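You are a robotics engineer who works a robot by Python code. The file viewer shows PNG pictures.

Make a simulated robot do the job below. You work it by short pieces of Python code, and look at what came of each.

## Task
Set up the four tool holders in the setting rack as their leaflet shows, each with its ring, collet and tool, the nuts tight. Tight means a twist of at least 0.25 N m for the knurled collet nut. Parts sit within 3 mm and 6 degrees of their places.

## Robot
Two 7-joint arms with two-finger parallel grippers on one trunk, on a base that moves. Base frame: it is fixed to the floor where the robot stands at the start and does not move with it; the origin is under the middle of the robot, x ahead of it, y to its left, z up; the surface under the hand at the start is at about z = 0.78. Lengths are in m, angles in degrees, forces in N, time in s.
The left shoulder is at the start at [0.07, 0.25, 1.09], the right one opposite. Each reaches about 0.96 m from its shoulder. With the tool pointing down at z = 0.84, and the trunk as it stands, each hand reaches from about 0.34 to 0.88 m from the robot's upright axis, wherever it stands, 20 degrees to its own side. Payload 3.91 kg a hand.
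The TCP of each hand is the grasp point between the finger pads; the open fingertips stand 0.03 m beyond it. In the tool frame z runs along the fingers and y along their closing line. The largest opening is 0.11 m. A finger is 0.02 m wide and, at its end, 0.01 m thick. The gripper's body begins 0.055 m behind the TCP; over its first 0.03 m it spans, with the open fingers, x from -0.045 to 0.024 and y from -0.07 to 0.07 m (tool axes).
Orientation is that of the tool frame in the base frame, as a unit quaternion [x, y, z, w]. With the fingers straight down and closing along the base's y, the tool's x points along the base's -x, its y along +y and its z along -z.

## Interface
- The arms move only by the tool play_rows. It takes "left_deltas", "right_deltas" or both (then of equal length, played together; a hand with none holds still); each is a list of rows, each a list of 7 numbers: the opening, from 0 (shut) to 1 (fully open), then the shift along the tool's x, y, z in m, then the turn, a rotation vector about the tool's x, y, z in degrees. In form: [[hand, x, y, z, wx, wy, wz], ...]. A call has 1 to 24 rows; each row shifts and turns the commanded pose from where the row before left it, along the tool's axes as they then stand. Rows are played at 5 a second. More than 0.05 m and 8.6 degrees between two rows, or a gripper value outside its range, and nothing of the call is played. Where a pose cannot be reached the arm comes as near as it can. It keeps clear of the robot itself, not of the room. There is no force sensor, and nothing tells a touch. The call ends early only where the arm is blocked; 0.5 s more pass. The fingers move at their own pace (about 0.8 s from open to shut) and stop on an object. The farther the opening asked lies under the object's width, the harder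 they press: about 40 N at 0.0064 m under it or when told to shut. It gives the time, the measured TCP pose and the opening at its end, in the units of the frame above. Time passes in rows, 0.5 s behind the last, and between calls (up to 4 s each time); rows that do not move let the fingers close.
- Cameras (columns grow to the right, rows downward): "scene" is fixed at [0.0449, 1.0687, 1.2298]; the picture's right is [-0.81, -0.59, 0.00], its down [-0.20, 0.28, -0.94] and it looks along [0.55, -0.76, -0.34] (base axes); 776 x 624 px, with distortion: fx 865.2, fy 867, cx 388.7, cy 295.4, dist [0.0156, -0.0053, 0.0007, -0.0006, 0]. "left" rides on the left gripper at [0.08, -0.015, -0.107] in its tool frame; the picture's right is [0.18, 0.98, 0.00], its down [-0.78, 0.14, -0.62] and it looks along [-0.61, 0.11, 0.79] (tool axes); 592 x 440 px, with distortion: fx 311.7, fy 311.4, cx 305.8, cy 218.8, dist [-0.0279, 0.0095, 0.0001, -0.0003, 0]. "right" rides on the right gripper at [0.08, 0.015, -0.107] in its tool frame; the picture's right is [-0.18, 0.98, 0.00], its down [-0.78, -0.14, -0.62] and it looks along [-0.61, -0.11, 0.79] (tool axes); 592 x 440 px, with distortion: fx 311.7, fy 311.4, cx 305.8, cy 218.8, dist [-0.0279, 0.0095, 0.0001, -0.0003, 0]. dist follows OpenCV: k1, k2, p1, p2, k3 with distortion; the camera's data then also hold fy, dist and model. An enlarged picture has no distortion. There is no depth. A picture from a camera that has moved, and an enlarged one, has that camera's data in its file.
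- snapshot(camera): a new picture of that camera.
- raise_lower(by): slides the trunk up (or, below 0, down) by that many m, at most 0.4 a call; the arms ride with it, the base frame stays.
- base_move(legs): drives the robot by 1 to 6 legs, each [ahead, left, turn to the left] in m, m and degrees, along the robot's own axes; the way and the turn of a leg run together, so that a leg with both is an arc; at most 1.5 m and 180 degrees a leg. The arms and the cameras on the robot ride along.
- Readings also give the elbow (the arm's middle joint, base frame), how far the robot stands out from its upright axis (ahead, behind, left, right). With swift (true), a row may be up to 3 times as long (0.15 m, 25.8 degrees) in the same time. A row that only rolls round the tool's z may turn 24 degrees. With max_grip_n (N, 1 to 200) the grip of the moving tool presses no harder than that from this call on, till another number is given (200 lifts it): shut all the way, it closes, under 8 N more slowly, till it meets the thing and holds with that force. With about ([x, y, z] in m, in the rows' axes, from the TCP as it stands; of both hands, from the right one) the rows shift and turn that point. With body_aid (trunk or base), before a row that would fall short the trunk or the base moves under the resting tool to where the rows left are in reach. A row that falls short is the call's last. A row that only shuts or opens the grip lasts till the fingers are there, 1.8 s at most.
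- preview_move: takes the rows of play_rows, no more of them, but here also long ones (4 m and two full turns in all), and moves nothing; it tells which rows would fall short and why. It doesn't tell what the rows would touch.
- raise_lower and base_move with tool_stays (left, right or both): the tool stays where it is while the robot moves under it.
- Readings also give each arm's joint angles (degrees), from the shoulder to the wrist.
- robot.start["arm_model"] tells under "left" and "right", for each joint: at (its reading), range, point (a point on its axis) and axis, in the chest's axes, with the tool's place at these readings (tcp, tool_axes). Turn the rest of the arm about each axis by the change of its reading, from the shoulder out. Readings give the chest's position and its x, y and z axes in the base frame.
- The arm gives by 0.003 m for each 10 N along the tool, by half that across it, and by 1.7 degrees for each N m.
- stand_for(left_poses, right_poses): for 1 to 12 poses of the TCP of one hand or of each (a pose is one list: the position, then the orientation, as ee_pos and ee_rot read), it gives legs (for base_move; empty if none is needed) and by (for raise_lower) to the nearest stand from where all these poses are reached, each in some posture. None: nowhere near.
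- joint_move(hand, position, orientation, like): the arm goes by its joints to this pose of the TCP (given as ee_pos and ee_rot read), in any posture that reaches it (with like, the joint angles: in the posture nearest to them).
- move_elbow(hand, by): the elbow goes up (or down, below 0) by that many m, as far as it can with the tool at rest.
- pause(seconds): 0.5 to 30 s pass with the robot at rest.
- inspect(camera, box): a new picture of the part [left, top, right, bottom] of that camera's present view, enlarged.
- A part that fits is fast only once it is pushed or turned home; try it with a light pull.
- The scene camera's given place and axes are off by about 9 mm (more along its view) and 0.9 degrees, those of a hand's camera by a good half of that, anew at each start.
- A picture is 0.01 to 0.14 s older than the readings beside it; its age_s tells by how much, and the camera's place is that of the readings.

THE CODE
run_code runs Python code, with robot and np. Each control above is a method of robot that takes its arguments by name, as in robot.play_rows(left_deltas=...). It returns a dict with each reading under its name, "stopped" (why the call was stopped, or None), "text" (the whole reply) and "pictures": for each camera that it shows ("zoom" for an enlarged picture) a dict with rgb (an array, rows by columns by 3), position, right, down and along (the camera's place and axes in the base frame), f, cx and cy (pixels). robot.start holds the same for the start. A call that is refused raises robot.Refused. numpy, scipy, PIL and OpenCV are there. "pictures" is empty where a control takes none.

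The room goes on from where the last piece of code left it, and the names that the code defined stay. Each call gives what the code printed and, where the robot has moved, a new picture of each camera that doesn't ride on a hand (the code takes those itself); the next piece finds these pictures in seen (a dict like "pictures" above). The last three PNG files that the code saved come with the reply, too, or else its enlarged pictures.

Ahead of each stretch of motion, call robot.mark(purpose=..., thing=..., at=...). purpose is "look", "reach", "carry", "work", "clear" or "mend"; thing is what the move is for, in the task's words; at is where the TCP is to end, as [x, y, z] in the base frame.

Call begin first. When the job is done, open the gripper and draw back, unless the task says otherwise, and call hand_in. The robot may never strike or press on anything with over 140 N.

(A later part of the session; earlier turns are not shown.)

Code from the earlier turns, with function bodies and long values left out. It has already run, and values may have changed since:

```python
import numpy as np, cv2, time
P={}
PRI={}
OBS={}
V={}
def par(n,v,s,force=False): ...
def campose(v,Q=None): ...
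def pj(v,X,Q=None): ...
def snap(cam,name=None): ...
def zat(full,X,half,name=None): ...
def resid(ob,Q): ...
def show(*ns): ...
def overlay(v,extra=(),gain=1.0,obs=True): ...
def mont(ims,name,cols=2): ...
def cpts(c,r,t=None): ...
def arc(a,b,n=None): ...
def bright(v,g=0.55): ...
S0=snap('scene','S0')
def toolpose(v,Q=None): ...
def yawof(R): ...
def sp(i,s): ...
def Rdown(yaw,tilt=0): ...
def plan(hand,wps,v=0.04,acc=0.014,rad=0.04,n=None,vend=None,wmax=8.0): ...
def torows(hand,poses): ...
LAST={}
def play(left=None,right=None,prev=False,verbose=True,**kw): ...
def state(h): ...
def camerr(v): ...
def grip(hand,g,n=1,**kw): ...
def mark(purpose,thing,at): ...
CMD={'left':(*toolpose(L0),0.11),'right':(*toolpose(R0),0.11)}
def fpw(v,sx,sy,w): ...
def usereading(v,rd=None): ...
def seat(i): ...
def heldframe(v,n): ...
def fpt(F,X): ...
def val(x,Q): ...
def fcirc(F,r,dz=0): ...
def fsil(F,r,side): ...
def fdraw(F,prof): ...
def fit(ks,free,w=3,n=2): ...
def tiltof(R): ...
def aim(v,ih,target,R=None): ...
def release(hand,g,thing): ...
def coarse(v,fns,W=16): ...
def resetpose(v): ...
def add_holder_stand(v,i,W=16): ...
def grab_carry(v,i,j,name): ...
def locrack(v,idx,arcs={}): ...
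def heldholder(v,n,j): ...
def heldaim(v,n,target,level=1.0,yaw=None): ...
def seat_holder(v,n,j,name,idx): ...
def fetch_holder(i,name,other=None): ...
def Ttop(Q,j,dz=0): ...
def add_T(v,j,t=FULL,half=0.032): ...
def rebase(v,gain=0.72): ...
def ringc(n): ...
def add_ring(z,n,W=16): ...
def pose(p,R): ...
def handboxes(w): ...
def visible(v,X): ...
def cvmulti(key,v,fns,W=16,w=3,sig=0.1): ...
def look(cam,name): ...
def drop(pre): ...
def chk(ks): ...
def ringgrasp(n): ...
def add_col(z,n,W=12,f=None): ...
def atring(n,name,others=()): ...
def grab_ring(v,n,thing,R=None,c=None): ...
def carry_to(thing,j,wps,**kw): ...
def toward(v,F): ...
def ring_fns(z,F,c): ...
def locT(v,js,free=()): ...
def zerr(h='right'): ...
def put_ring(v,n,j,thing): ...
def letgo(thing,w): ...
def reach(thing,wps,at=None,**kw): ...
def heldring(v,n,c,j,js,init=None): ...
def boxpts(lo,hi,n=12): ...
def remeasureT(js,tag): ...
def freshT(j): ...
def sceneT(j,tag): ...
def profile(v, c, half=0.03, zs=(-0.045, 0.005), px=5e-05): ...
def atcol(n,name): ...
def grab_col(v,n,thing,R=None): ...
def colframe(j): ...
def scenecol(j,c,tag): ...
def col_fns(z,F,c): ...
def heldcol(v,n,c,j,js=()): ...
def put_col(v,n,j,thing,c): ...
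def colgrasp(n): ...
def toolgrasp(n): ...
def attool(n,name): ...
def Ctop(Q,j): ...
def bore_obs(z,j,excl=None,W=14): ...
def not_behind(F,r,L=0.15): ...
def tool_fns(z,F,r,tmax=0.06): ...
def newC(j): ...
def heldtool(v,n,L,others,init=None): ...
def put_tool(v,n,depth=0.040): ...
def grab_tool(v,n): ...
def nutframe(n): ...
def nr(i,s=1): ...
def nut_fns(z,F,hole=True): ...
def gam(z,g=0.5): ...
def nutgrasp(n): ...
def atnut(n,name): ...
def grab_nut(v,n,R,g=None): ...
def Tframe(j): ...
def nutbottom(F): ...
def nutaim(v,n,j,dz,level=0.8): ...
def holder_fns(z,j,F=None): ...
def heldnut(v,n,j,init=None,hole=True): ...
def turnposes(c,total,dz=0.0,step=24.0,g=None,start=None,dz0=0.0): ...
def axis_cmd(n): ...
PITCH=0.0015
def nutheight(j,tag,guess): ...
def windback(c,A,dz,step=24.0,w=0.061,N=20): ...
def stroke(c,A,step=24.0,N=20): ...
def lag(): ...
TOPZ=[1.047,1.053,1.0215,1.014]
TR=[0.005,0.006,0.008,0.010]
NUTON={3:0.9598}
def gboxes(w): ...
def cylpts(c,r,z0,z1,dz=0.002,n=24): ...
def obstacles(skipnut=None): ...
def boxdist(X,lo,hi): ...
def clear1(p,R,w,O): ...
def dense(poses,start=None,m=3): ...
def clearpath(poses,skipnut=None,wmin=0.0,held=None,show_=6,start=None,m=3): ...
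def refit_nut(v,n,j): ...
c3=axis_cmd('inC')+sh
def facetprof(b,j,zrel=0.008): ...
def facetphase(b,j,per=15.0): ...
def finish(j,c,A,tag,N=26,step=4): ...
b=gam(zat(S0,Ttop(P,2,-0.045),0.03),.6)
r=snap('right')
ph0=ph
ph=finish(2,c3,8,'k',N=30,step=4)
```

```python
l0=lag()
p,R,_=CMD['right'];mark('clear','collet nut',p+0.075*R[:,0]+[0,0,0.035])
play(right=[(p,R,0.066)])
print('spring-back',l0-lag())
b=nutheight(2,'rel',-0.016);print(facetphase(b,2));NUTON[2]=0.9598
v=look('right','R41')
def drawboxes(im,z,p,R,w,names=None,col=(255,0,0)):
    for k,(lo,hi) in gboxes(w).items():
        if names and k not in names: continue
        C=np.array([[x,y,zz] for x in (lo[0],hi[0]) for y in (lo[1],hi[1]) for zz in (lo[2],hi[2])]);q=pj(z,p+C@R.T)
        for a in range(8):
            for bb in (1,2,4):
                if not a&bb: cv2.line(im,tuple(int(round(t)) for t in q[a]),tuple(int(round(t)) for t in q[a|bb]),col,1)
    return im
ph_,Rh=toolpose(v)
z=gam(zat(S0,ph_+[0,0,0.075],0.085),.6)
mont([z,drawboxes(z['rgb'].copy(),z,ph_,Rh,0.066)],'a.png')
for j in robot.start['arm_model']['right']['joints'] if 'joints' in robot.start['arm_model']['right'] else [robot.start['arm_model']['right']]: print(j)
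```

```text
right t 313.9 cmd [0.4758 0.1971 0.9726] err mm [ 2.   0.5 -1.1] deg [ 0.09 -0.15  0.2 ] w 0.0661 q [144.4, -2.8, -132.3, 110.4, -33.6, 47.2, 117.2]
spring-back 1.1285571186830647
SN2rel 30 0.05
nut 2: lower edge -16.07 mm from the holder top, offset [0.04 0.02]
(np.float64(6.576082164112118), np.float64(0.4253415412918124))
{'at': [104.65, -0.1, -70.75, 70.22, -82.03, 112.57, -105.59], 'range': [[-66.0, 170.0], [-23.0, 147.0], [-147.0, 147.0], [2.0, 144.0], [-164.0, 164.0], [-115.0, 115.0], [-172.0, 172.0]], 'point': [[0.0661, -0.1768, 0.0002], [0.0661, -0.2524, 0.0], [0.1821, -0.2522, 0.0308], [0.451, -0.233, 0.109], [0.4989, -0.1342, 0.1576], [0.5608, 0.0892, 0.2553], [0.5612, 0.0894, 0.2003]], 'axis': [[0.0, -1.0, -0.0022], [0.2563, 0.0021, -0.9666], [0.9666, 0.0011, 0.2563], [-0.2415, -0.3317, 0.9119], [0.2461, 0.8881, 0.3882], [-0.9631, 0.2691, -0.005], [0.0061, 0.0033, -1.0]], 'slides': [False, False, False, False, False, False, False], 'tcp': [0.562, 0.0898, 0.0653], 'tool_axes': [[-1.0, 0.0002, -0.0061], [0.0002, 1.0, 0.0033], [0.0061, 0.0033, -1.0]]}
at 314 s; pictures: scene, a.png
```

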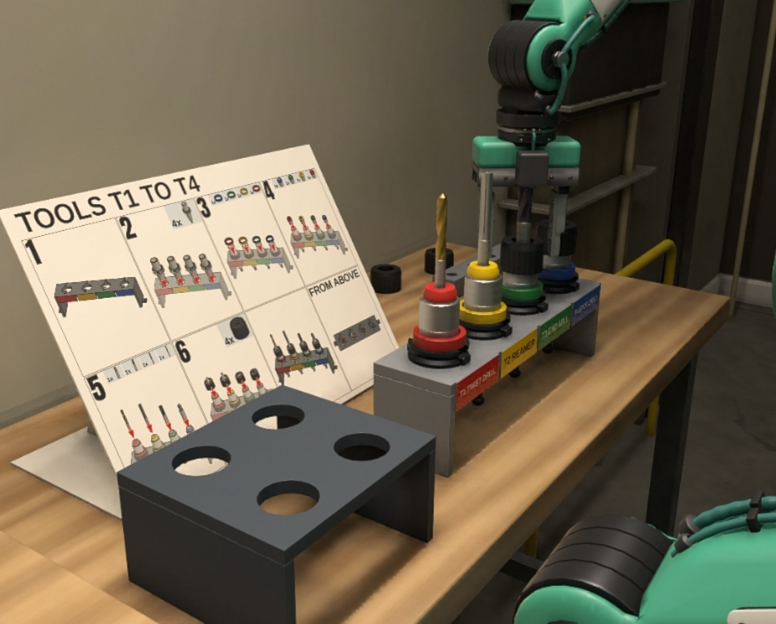

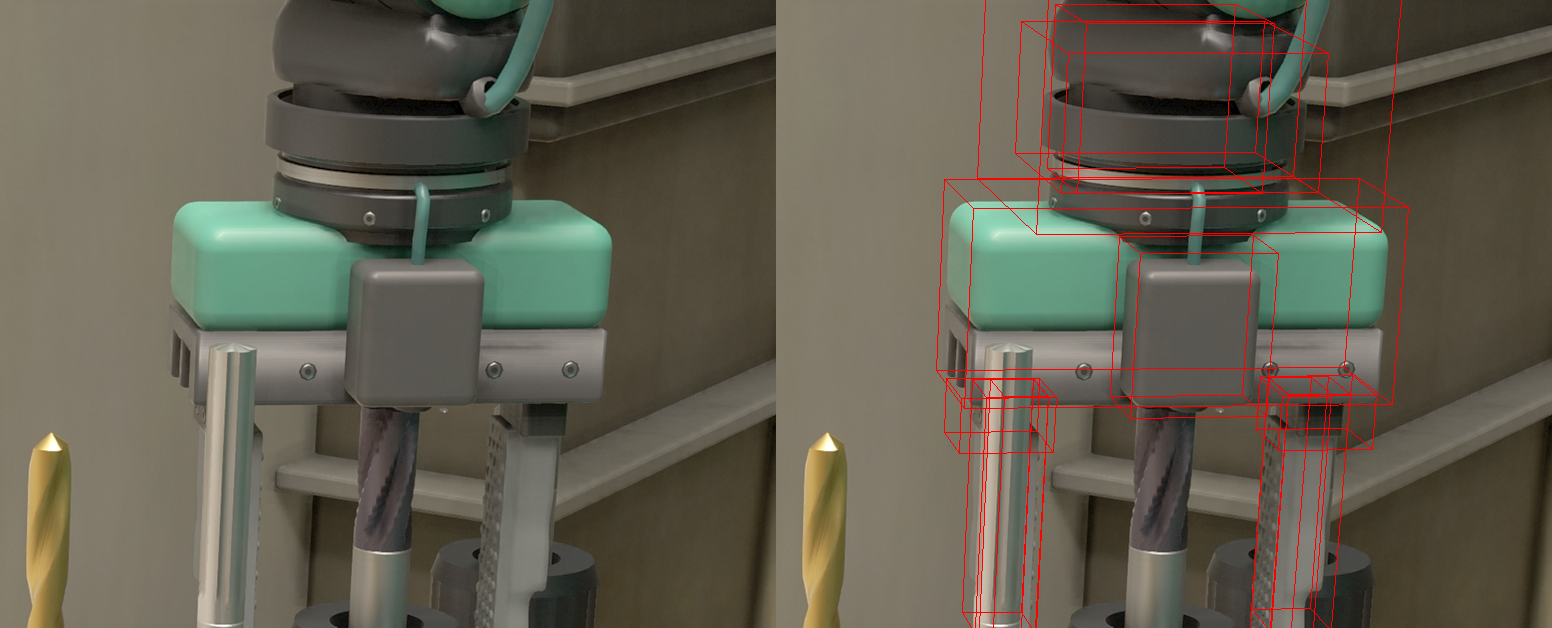

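```python
open('lib8.py','w').write('''
def tgrip(c,ztop,yaw,th,xe,d):
    R=Rdown(yaw,th);return np.array([c[0],c[1],ztop-d])-R@np.array([xe,0,0.03]),R
def theld(th,xe,d):
    t=np.radians(th);return np.array([xe+d*np.sin(t),0,0.03-d*np.cos(t),0,-t,0])
''');exec(open('lib8.py').read())
for j in (1,0):
  O=obstacles(j);c=Ttop(P,j)
  for th in (21,23,25):
    for xe in (0.001,0.003):
        res=[]
        for yaw in np.arange(-90,-275,-3.):
            p,R=tgrip(c,0.9598,yaw,th,xe,0.015);cl=clear1(p,R,0.061,{k:X for k,X in O.items() if not k.startswith('hold%d'%j)})
            own=min(d for k,d in cl.items() if k[0]=='tool%d'%j);oth=min((d,k) for k,d in cl.items() if k[0]!='tool%d'%j)
            res.append((yaw,own,oth[0]))
        res=np.array(res);i0=30
        out=[]
        for m in (0.005,0.008):
            a=b=i0
            while a>0 and res[a-1,2]>m: a-=1
            while b<len(res)-1 and res[b+1,2]>m: b+=1
            out.append((res[a,0],res[b,0],res[a,0]-res[b,0]))
        print('T%d'%(j+1),th,xe,'own %.1f'%(res[i0,1]*1000),out)
```

```text
T2 21 0.001 own 3.0 [(np.float64(-141.0), np.float64(-219.0), np.float64(78.0)), (np.float64(-147.0), np.float64(-216.0), np.float64(69.0))]
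T2 21 0.003 own 4.9 [(np.float64(-141.0), np.float64(-219.0), np.float64(78.0)), (np.float64(-147.0), np.float64(-216.0), np.float64(69.0))]
T2 23 0.001 own 6.1 [(np.float64(-141.0), np.float64(-219.0), np.float64(78.0)), (np.float64(-147.0), np.float64(-216.0), np.float64(69.0))]
T2 23 0.003 own 7.9 [(np.float64(-141.0), np.float64(-219.0), np.float64(78.0)), (np.float64(-147.0), np.float64(-216.0), np.float64(69.0))]
T2 25 0.001 own 9.1 [(np.float64(-141.0), np.float64(-219.0), np.float64(78.0)), (np.float64(-147.0), np.float64(-216.0), np.float64(69.0))]
T2 25 0.003 own 10.9 [(np.float64(-141.0), np.float64(-219.0), np.float64(78.0)), (np.float64(-147.0), np.float64(-216.0), np.float64(69.0))]
T1 21 0.001 own 4.0 [(np.float64(-141.0), np.float64(-273.0), np.float64(132.0)), (np.float64(-144.0), np.float64(-273.0), np.float64(129.0))]
T1 21 0.003 own 5.9 [(np.float64(-141.0), np.float64(-273.0), np.float64(132.0)), (np.float64(-144.0), np.float64(-273.0), np.float64(129.0))]
T1 23 0.001 own 7.1 [(np.float64(-141.0), np.float64(-273.0), np.float64(132.0)), (np.float64(-144.0), np.float64(-273.0), np.float64(129.0))]
T1 23 0.003 own 8.9 [(np.float64(-141.0), np.float64(-273.0), np.float64(132.0)), (np.float64(-144.0), np.float64(-273.0), np.float64(129.0))]
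T1 25 0.001 own 10.1 [(np.float64(-141.0), np.float64(-273.0), np.float64(132.0)), (np.float64(-144.0), np.float64(-273.0), np.float64(129.0))]
T1 25 0.003 own 11.9 [(np.float64(-141.0), np.float64(-273.0), np.float64(132.0)), (np.float64(-144.0), np.float64(-273.0), np.float64(129.0))]
at 314 s; pictures: none, as the robot has not moved
```

```python
TH,XE,DD=26.0,0.0,0.020
p,R,_=CMD['right'];gA,RA=tgrip(P['nA'],P['nutz'][0],-180,TH,XE,DD)
wps=[(p+[0,0,0.10],R,0.068),(gA+[-0.03,0.02,0.13],Rdown(-183,TH-2),0.072),(gA+[0,0,0.032],RA,0.072)]
pl=plan('right',wps,rad=[0.035,0.05]);clearpath(pl,show_=8);print(len(pl),gA);play(right=pl,prev=True)
def orbit(j,ztop,y0,y1,n,w=0.0): return [tgrip(Ttop(P,j),ztop,y,TH,XE,DD)+(w,) for y in np.linspace(y0,y1,n)]
for j,a,b in ((1,-139,-221),(0,-140,-275)):
    o=orbit(j,0.9598,a,b,12);t=robot.preview_move(right_deltas=torows('right',[(o[0][0]+[0,0,0.12],o[0][1],0.06)]+o))['text'];print(j,t)
    clearpath(orbit(j,0.9598,a,b,20,0.061),start=o[0][:2]+(0.061,),skipnut=j,show_=8)
```

```text
clearance mm: nut2/tip+ 7.4@0, nut2/tip- 8.6@0, nut2/fin+ 8.8@0, nut2/fin- 9.9@0, tool2/rail 10.0@0, hold2/tip+ 12.3@0, hold2/tip- 13.4@0, tool2/conn 16.7@0
16 [0.7899 0.0075 0.8209]
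preview 16 rows: every row is in reach
1 every row is in reach
clearance mm: tool2/rail 3.0@0, tool0/rail 3.5@20, hold1/tip- 9.5@14, hold1/tip+ 9.5@14, tool2/car+ 9.6@0, tool1/rail 9.7@3, tool0/car- 11.4@20, nut2/fin+ 12.5@4
0 right hand would fall short: row 10, 11, 12, 13 (row 10: joint 2, 6 at its end (1 is at the shoulder); short by 0.003 m and 3.0 degrees; no clear posture reaches the last pose from here; it does with the base 0.071 m ahead and 0.071 to the left; it does with the tool turned by [11.0, 9.0, -5.0] degrees about the base axes; with body_aid the robot looks for a place from which the rows are in reach)
clearance mm: tool1/rail 5.4@0, hold0/tip+ 9.5@6, hold0/tip- 9.5@19, tool0/rail 10.7@19, tool1/car+ 10.8@0, hold0/fin+ 14.8@7, hold0/fin- 14.8@1, tool1/fin+ 17.6@0
at 314 s; pictures: scene
```

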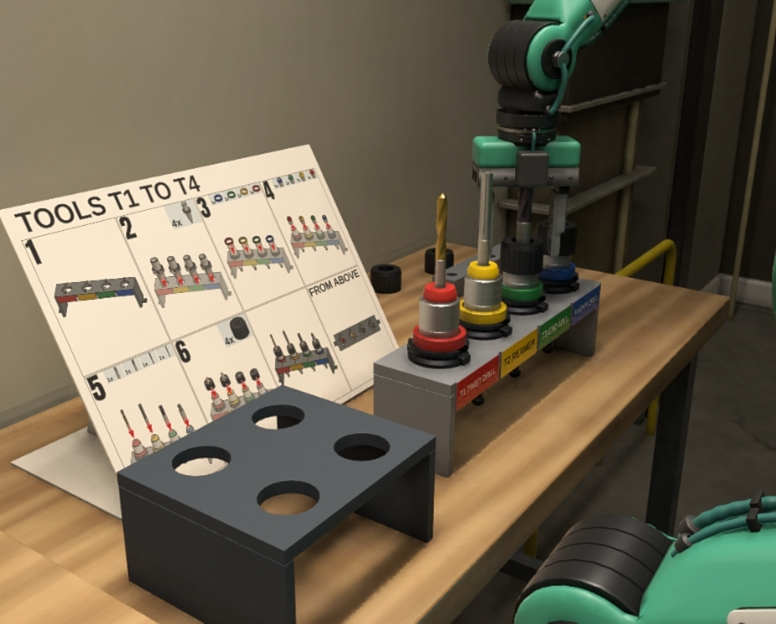

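```python
mark('reach','collet nut',gA);play(right=pl,max_grip_n=200)
v=atnut('nA','R42')
```

```text
right t 317.5 cmd [0.7899 0.0075 0.8529] err mm [ 3.4  1.  -1. ] deg [-0.03 -0.02  0.11] w 0.0724 q [105.5, 23.4, -124.7, 81.5, -95.6, 50.3, 63.0]
R42nA 17 0.22 | R42nA.1 13 0.18 | R42nA.2 0 -1.00 | R42nA.3 0 -1.00 | R42nA.4 27 0.26
cam-pose [0.7939 0.008  0.8507] err mm [ 3.99  0.54 -2.13] deg [-0.02 -0.03  0.13]
at 317 s; pictures: scene, a.png
```

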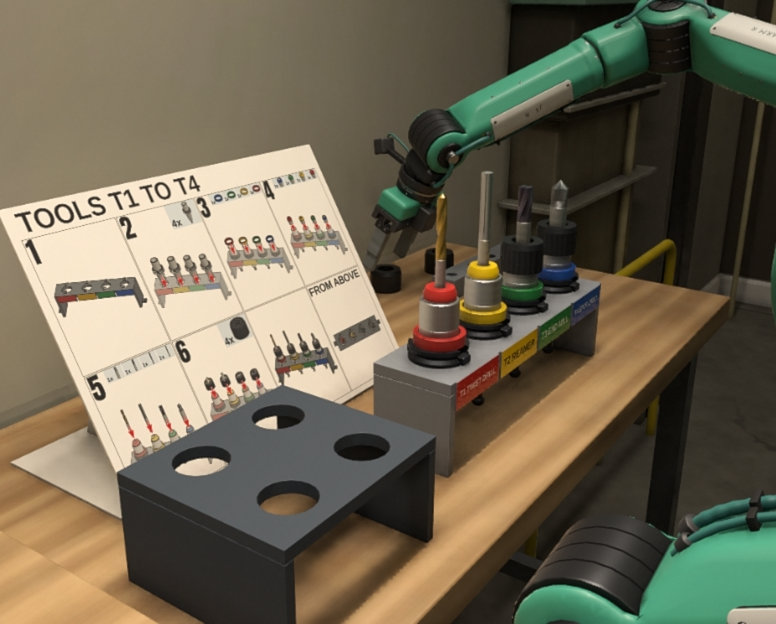

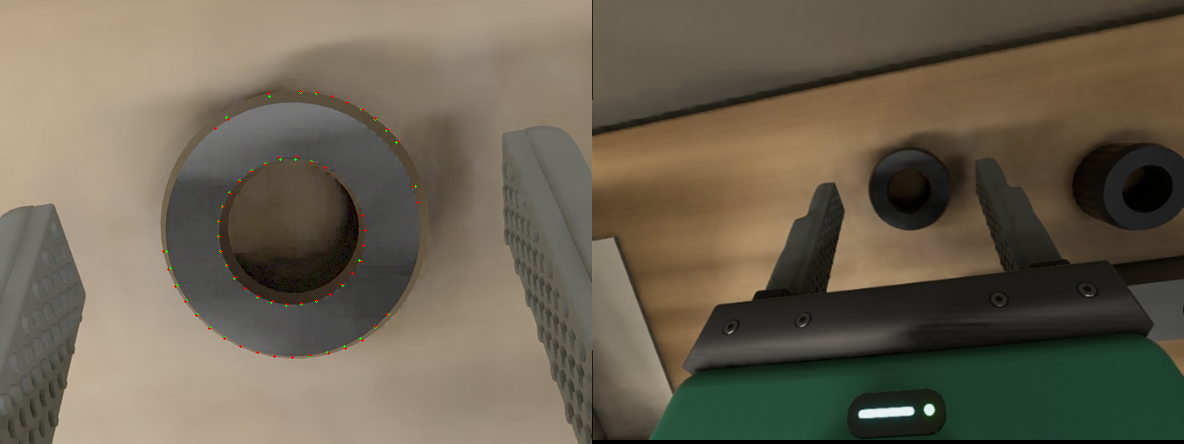

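```python
def nut_top_fns(z,F,hole=True):
    f=[(fcirc(F,0.0249,-0.006),arc(0,352,45),1,None)]
    if hole: f.append((fcirc(F,nr(0)),arc(0,348,30),1,None))
    return f
def atnut2(v,n):
    name=v['name'];drop(name);resetpose(v);F=nutframe(n);z=gam(zat(v,F(P)[0]-[0,0,0.005],0.036,name+n))
    ks=cvmulti(z['name'],z,nut_top_fns(z,F),24,3);fit(ks,[v['deps'][1]],w=2);chk(ks);camerr(v);mont([overlay(z),v],'a.png');return z
z=atnut2(v,'nA')
print([ (k,np.mean(resid(OBS[k],P)*OBS[k]['sig']/OBS[k]['v']['sc'])) for k in OBS if k.startswith('R42')])
```

```text
R42nA 37 0.04 | R42nA.1 27 0.05
cam-pose [0.794  0.008  0.8523] err mm [ 4.1   0.55 -0.54] deg [-0.02 -0.06  0.13]
[('R42nA', np.float64(0.034462401558823276)), ('R42nA.1', np.float64(-0.052507194916767135))]
at 317 s; pictures: a.png
```

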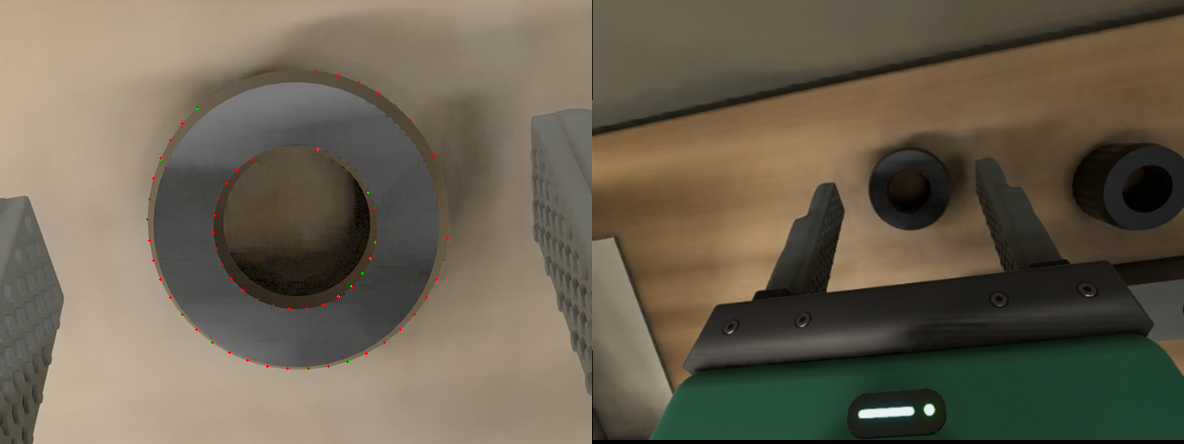

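```python
g=grab_nut(v,'nA',RA,gA)
h0=theld(TH,XE,DD);print(h0)
t,R2=tgrip(Ttop(P,1),0.9418+0.091+0.034,-142,TH,XE,DD)
wps=[(g+[0,0,0.06],RA,0),([0.60,0.19,1.125],Rdown(-152,TH),0),([t[0],t[1],1.130],R2,0),(t,R2,0)]
pl=plan('right',wps,rad=[0.04,0.10,0.022],vend=(0.03,0.018));clearpath(pl,wmin=0.048,held=h0);print(len(pl),t)
tt=play(right=pl,prev=True)
v=look('right','R43');par('inA',h0,[.002,.001,.002,.008,.015,.001],True);F=heldframe(v,'inA')
z=gam(zat(v,F(P)[0]-[0,0,0.005],0.036,'R43n'));ks=cvmulti(z['name'],z,nut_top_fns(z,F),24,3);fit(ks,['inA'],w=2);chk(ks);show('inA');mont([overlay(z),v],'a.png')
```

```text
right t 319.3 cmd [0.7899 0.0075 0.8209] err mm [-1.3  2.1 -1.1] deg [ 0.11 -0.02  0.03] w 0.0493 q [102.3, 22.8, -125.8, 81.2, -99.1, 47.8, 66.0]
[ 0.0088  0.      0.012   0.     -0.4538  0.    ]
clearance mm: tool1/NUT 12.0@19, tool1/tip- 18.0@18, tool1/tip+ 18.0@18, tool1/fin- 21.7@19, tool1/fin+ 21.7@19, tool0/tip- 51.5@19
19 [0.4633 0.2793 1.0738]
preview 19 rows: every row is in reach
R43n 33 0.10 | R43n.1 29 0.10
inA [   9.57    0.09   10.6     1.61 -438.99    0.01] +- [0.07 0.03 0.12 4.49 4.36 1.  ]
at 319 s; pictures: scene, a.png
```

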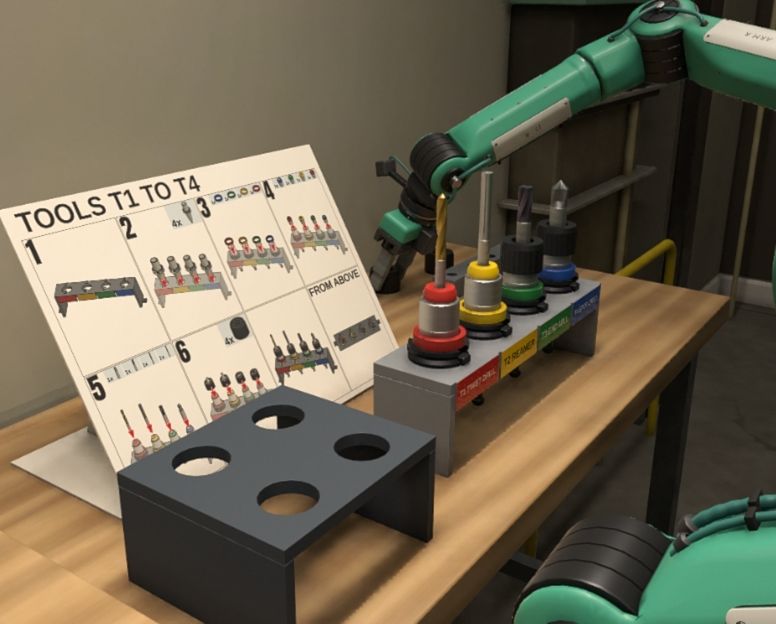

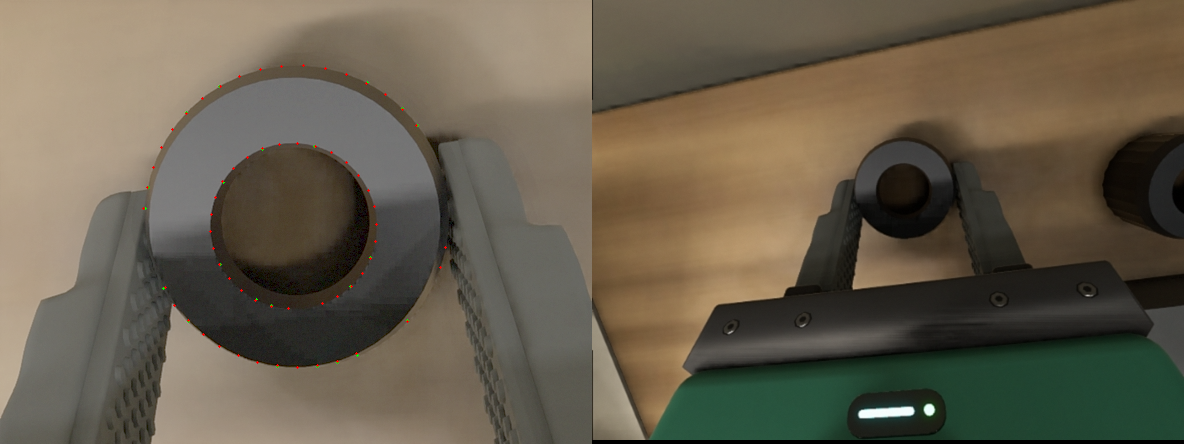

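```python
def heldnut2(v,n,j,hole=True,first=False):
    nm=v['name'];drop(nm)
    PRI[n]=(P[n].copy(),np.array([.0005,.0002,.0006,.006,.02,.001]) if first else np.array([.0002,.0001,.0003,.003,.004,.001]))
    F=heldframe(v,n);c=F(P)[0];top=Ttop(P,j)
    a=gam(zat(v,c-[0,0,0.005],0.04,nm+'n'),.6);b=gam(zat(S0,c-[0,0,0.02],0.04,nm+'Sn'),.6)
    b2=zat(S0,top-[0,0,0.01],0.03,nm+'Sh');freshT(j)
    o=campose(a)[0];fa=[]
    for fn,t,pol,ch in nut_top_fns(a,F,hole):
        X=fn(P,o,t);m=np.ones(len(t),bool)
        for zz in np.linspace(c[2]-0.006,TOPZ[j],25):
            if zz<=c[2] and TOPZ[j]<c[2]: break
            q=o+(X-o)*((zz-o[2])/(X[:,2]-o[2]))[:,None];m&=np.linalg.norm(q[:,:2]-top[:2],axis=1)>TR[j]+0.0015
        fa.append((fn,t[m],pol,ch))
    k1=cvmulti(nm+'n',a,fa,16,3)+cvmulti(nm+'Sn',b,nut_fns(b,F,False),24,3)
    fit(k1,[v['deps'][1],n])
    k2=cvmulti(nm+'Sh',b2,holder_fns(b2,j,F),8,3)
    fit(k1+k2,[v['deps'][1],n,'T%d'%j]);chk(k1+k2);show(n,'T%d'%j);camerr(v)
    print('nut bottom - holder top',(nutbottom(F)(P)[0]-Ttop(P,j))*1000,'tilt',tiltof(F(P)[1]))
    mont([overlay(a,[cpts(np.r_[top[:2],TOPZ[j]-0.001],TR[j])]),overlay(b),bright(v,.6),overlay(b2,[],1.4)],'a.png')
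mark('carry','collet nut',tgrip(Ttop(P,1),0.9643,-142,TH,XE,DD)[0]);play(right=pl)
v=look('right','R44');P['inA'][4]=-np.radians(TH);heldnut2(v,'inA',1,first=True)
```

```text
right t 323.6 cmd [0.4633 0.2793 1.0738] err mm [-0.6  0.6 -0.1] deg [ 0.29  0.2  -0.08] w 0.0493 q [131.3, 8.0, -101.1, 113.7, -78.2, 59.2, 68.4]
R44n 36 0.05 | R44n.1 30 0.02 | R44Sn 11 0.03 | R44Sn.1 18 0.06 | R44Sn.2 5 0.05 | R44Sn.3 8 0.07 | R44Sh 14 0.02 | R44Sh.1 14 0.02
inA [   9.69    0.09   10.47    1.17 -448.86    0.  ] +- [0.06 0.03 0.09 2.06 2.47 1.  ]
T1 [0.41 0.47] +- [0.23 0.41]
cam-pose [0.4622 0.2799 1.0741] err mm [-1.09  0.63  0.33] deg [ 0.27  0.16 -0.16]
nut bottom - holder top [-0.8136  0.856  93.0105] tilt [-0.03 -0.49]
at 324 s; pictures: scene, a.png
```

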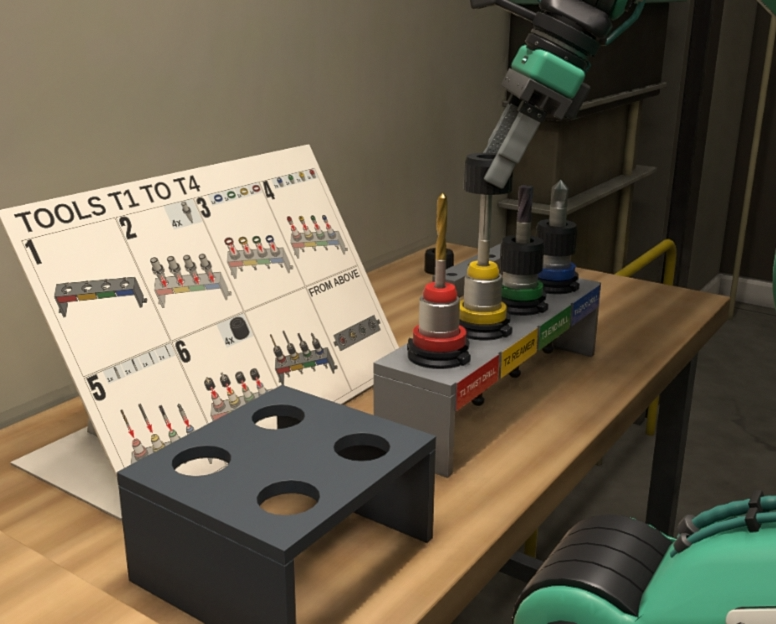

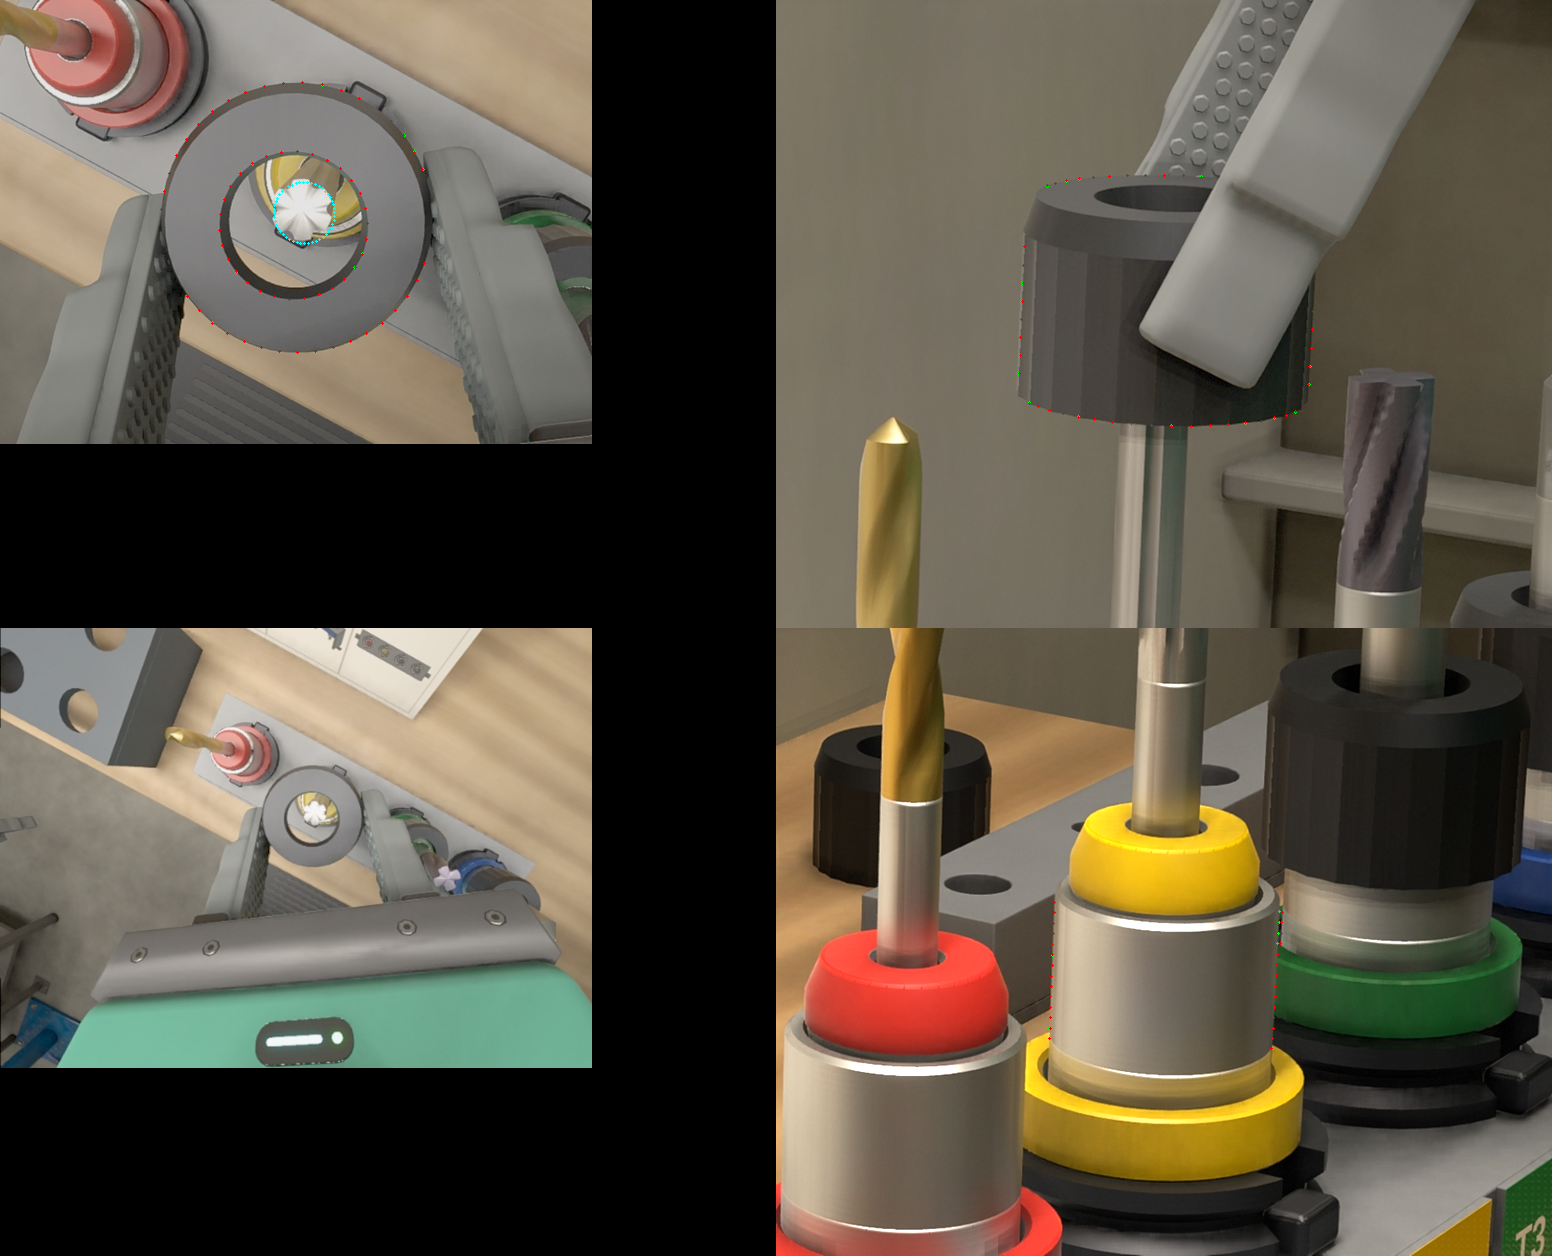

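```python
q,R=nutaim(v,'inA',1,0.005,0.6)
p=CMD['right'][0]
pl=plan('right',[(np.r_[q[:2],p[2]-0.012],R,0),(q,R,0)],v=0.022,acc=0.01,rad=0.005)
L=clearpath(pl,wmin=0.049,held=P['inA']);assert L[0][1][0]>0.0
mark('carry','collet nut',q);play(right=pl)
v=look('right','R45');heldnut2(v,'inA',1)
```

```text
clearance mm: hold1/NUT 4.6@5, tool1/NUT 6.8@1, tool2/rail 7.8@6, hold1/tip+ 8.6@6, hold1/tip- 8.9@6, tool1/rail 9.7@5
right t 325.3 cmd [0.463  0.2794 0.9861] err mm [-0.8  0.2  0.1] deg [0.07 0.06 0.04] w 0.0493 q [126.2, 4.2, -108.7, 117.8, -90.6, 52.9, 78.3]
R45n 26 0.04 | R45n.1 21 0.03 | R45Sn 8 0.09 | R45Sn.1 17 0.12 | R45Sn.2 8 0.04 | R45Sh 14 0.02 | R45Sh.1 13 0.02
inA [   9.65    0.09   10.52    1.76 -450.29    0.02] +- [0.05 0.03 0.1  1.98 2.35 1.  ]
T1 [0.36 0.56] +- [0.23 0.41]
cam-pose [0.4614 0.2791 0.9859] err mm [-1.67 -0.24 -0.26] deg [0.06 0.09 0.04]
nut bottom - holder top [-1.7481 -0.1883  4.675 ] tilt [ 0.16 -0.23]
at 325 s; pictures: scene, a.png
```

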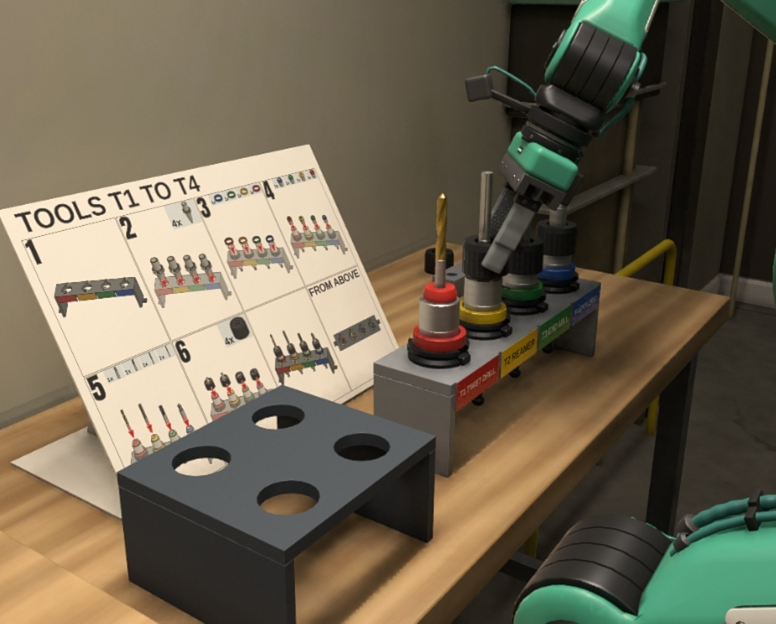

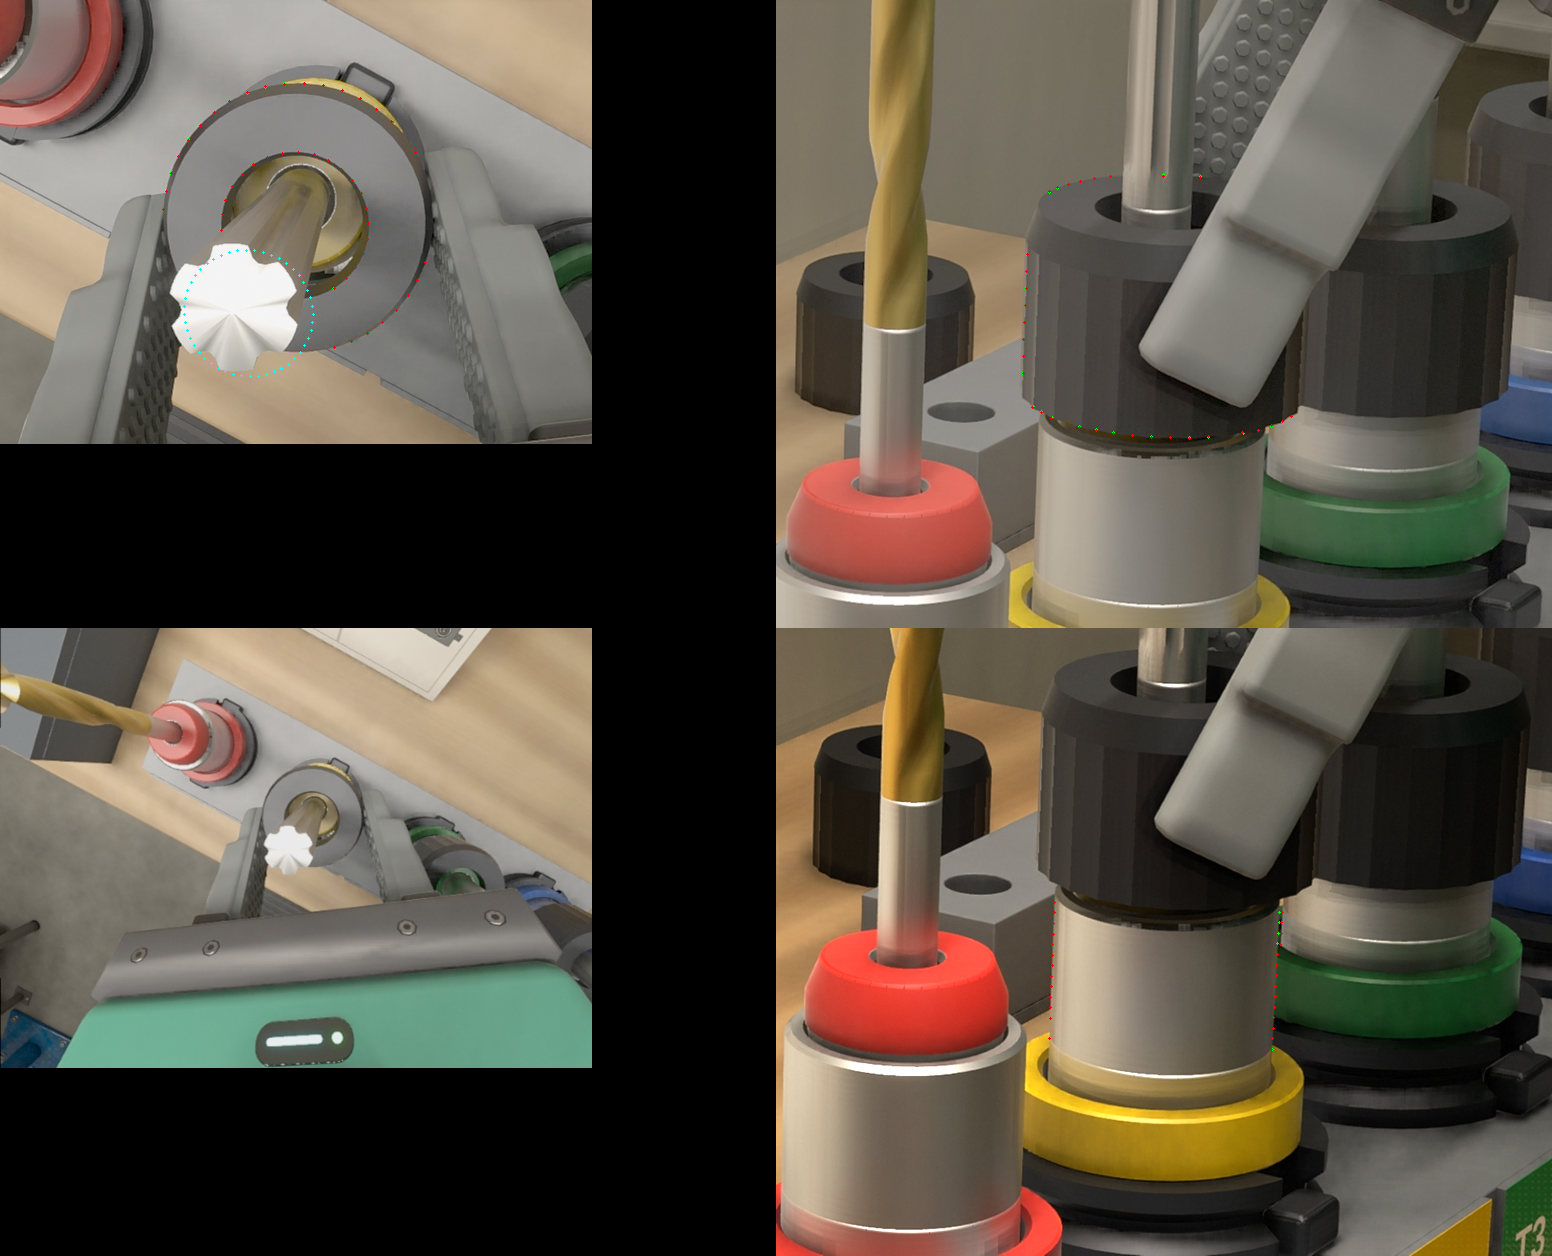

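```python
z=gam(zat(v,Ttop(P,1,0.012),0.02,'R45c'),.7)
top=Ttop(P,1,0.012)
G=lambda Q:(Ttop(Q,1,0.012),np.eye(3))
mont([overlay(z,[cpts(top,0.0066),cpts(Ttop(P,1,0.0),0.021)]),z],'a.png')
print([k for k in P if k.startswith('C') or k.startswith('c')]);show(*[k for k in P if k.startswith('C')])
```

```text
['c_scene', 'c_left', 'c_right', 'colz', 'colh', 'C0', 'C1', 'C2', 'C3']
C0 [-0.2  -0.91  0.28  0.46  0.39] +- [0.16 0.25 0.11 3.71 3.75]
C1 [0.49 0.76 0.21 0.6  0.44] +- [0.15 0.26 0.1  3.66 3.73]
C2 [ 0.24 -0.95  0.14  0.84  0.33] +- [0.16 0.3  0.11 3.53 3.64]
C3 [-0.72 -0.58  0.08  1.85  0.43] +- [0.18 0.38 0.12 3.41 3.53]
at 325 s; pictures: a.png
```

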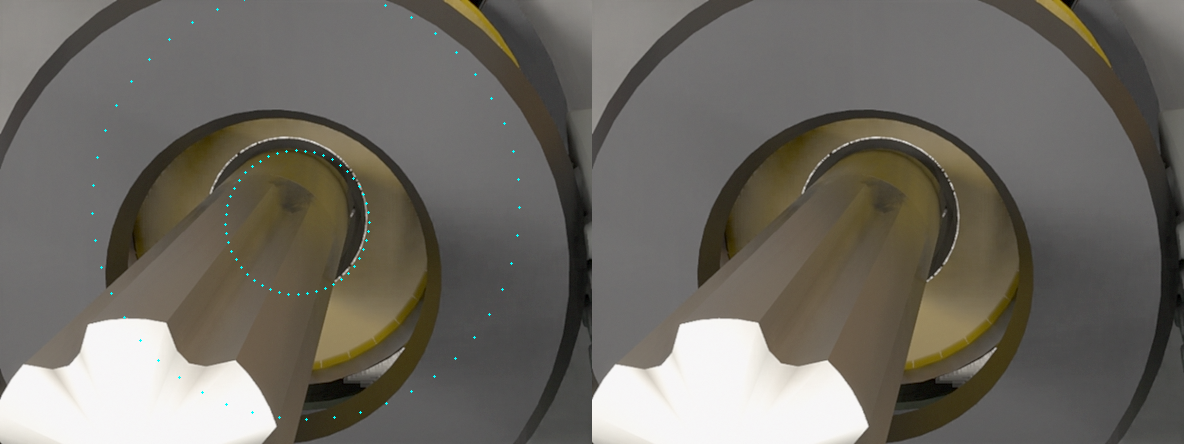

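```python
q,R=nutaim(v,'inA',1,-0.0115-0.002,0.5);q=q+[0,0.0004,0]
p=CMD['right'][0]
ps=[(np.r_[q[:2],p[2]-0.001],R,0),(np.r_[q[:2],p[2]-0.004],R,0),(np.r_[q[:2],p[2]-0.009],R,0),(np.r_[q[:2],p[2]-0.014],R,0),(np.r_[q[:2],q[2]+0.001],R,0),(q,R,0)]
mark('carry','collet nut',q);play(right=ps)
b=nutheight(1,'a',-0.0115);print(zerr());v=look('right','R46');mont([overlay(b),bright(v,.6)],'a.png')
```

```text
right t 326.8 cmd [0.463  0.2799 0.9677] err mm [0.4 1.1 1.4] deg [ 0.12 -0.09  0.24] w 0.0493 q [124.9, 3.3, -110.2, 118.0, -93.5, 52.2, 80.1]
SN1a 30 0.05
nut 1: lower edge -11.60 mm from the holder top, offset [0.13 0.07]
0.0013984556360056022
at 327 s; pictures: scene, a.png
```

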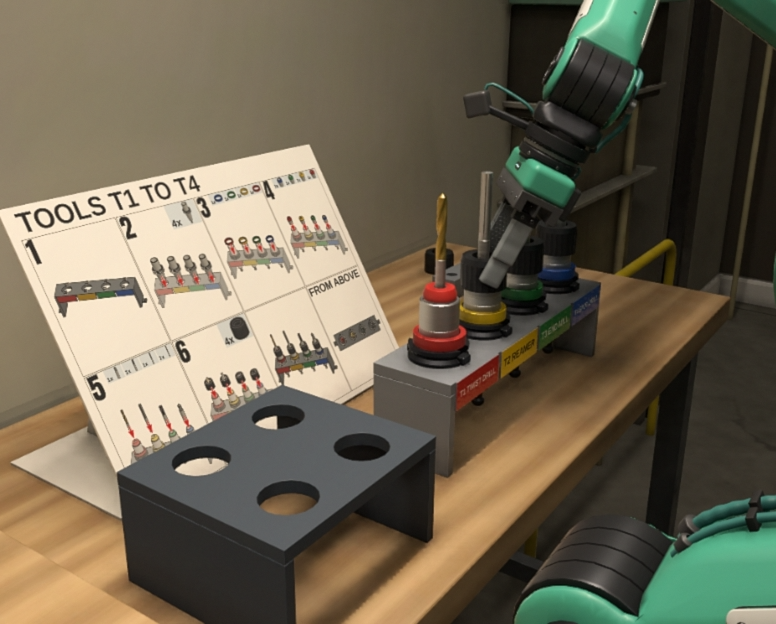

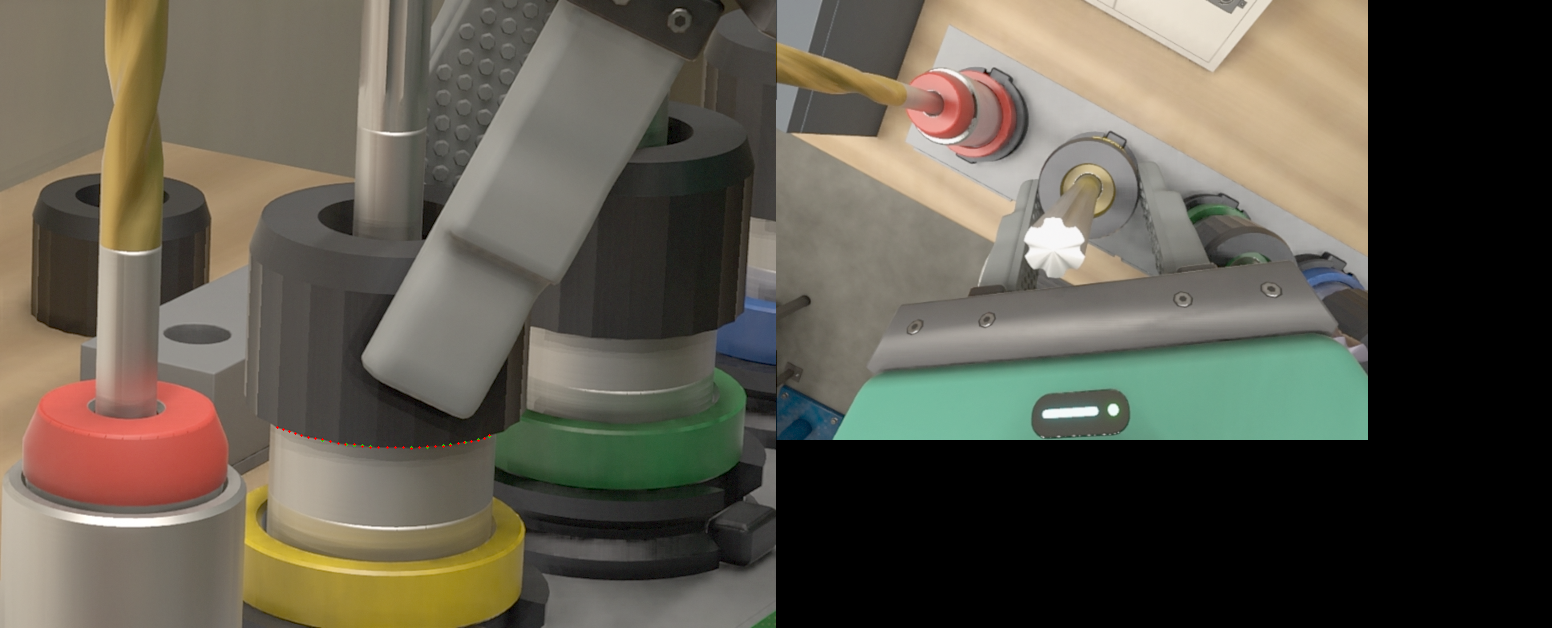

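```python
p,R,_=CMD['right'];sh=np.array([0.0002,0.0006,0]);c2=axis_cmd('inA')+sh;print(c2,Ttop(P,1),yawof(R))
ps=turnposes(c2,78,dz=-PITCH*78/360,start=(p+sh,R,0.0),step=8.5)
L=clearpath(ps,wmin=0.061,show_=8);print(len(ps))
assert L[0][1][0]>0.003
mark('work','collet nut',ps[-1][0]);play(right=ps,max_grip_n=20)
b=nutheight(1,'b',-0.0119);print(zerr(),lag(),LAST['right_elbow']);v=look('right','R47')
z=gam(zat(S0,np.r_[Ttop(P,0)[:2]-[0,0.04],1.01],0.08),.7);mont([overlay(b),bright(v,.6),z],'a.png')
```

```text
[0.4737 0.2886 0.9624] [0.4735 0.2876 0.9419] -142.12221303073528
clearance mm: tool0/rail 3.4@11, tool2/rail 8.0@0, hold1/tip+ 8.4@7, tool1/rail 8.9@1, hold1/tip- 10.2@0, tool0/car- 10.3@11, tool2/car+ 12.2@0, nut2/fin+ 13.9@2
11
right t 329.3 cmd [0.4636 0.2972 0.9674] err mm [0.1 0.3 1.8] deg [-0.35  0.12  0.21] w 0.0497 q [130.5, -15.5, -112.6, 99.1, -68.2, 76.4, 141.2]
SN1b 30 0.05
nut 1: lower edge -11.95 mm from the holder top, offset [0.19 0.11]
0.0018234556360056109 0.20707613360848773 [0.4029, 0.0309, 1.3311]
at 329 s; pictures: scene, a.png
```

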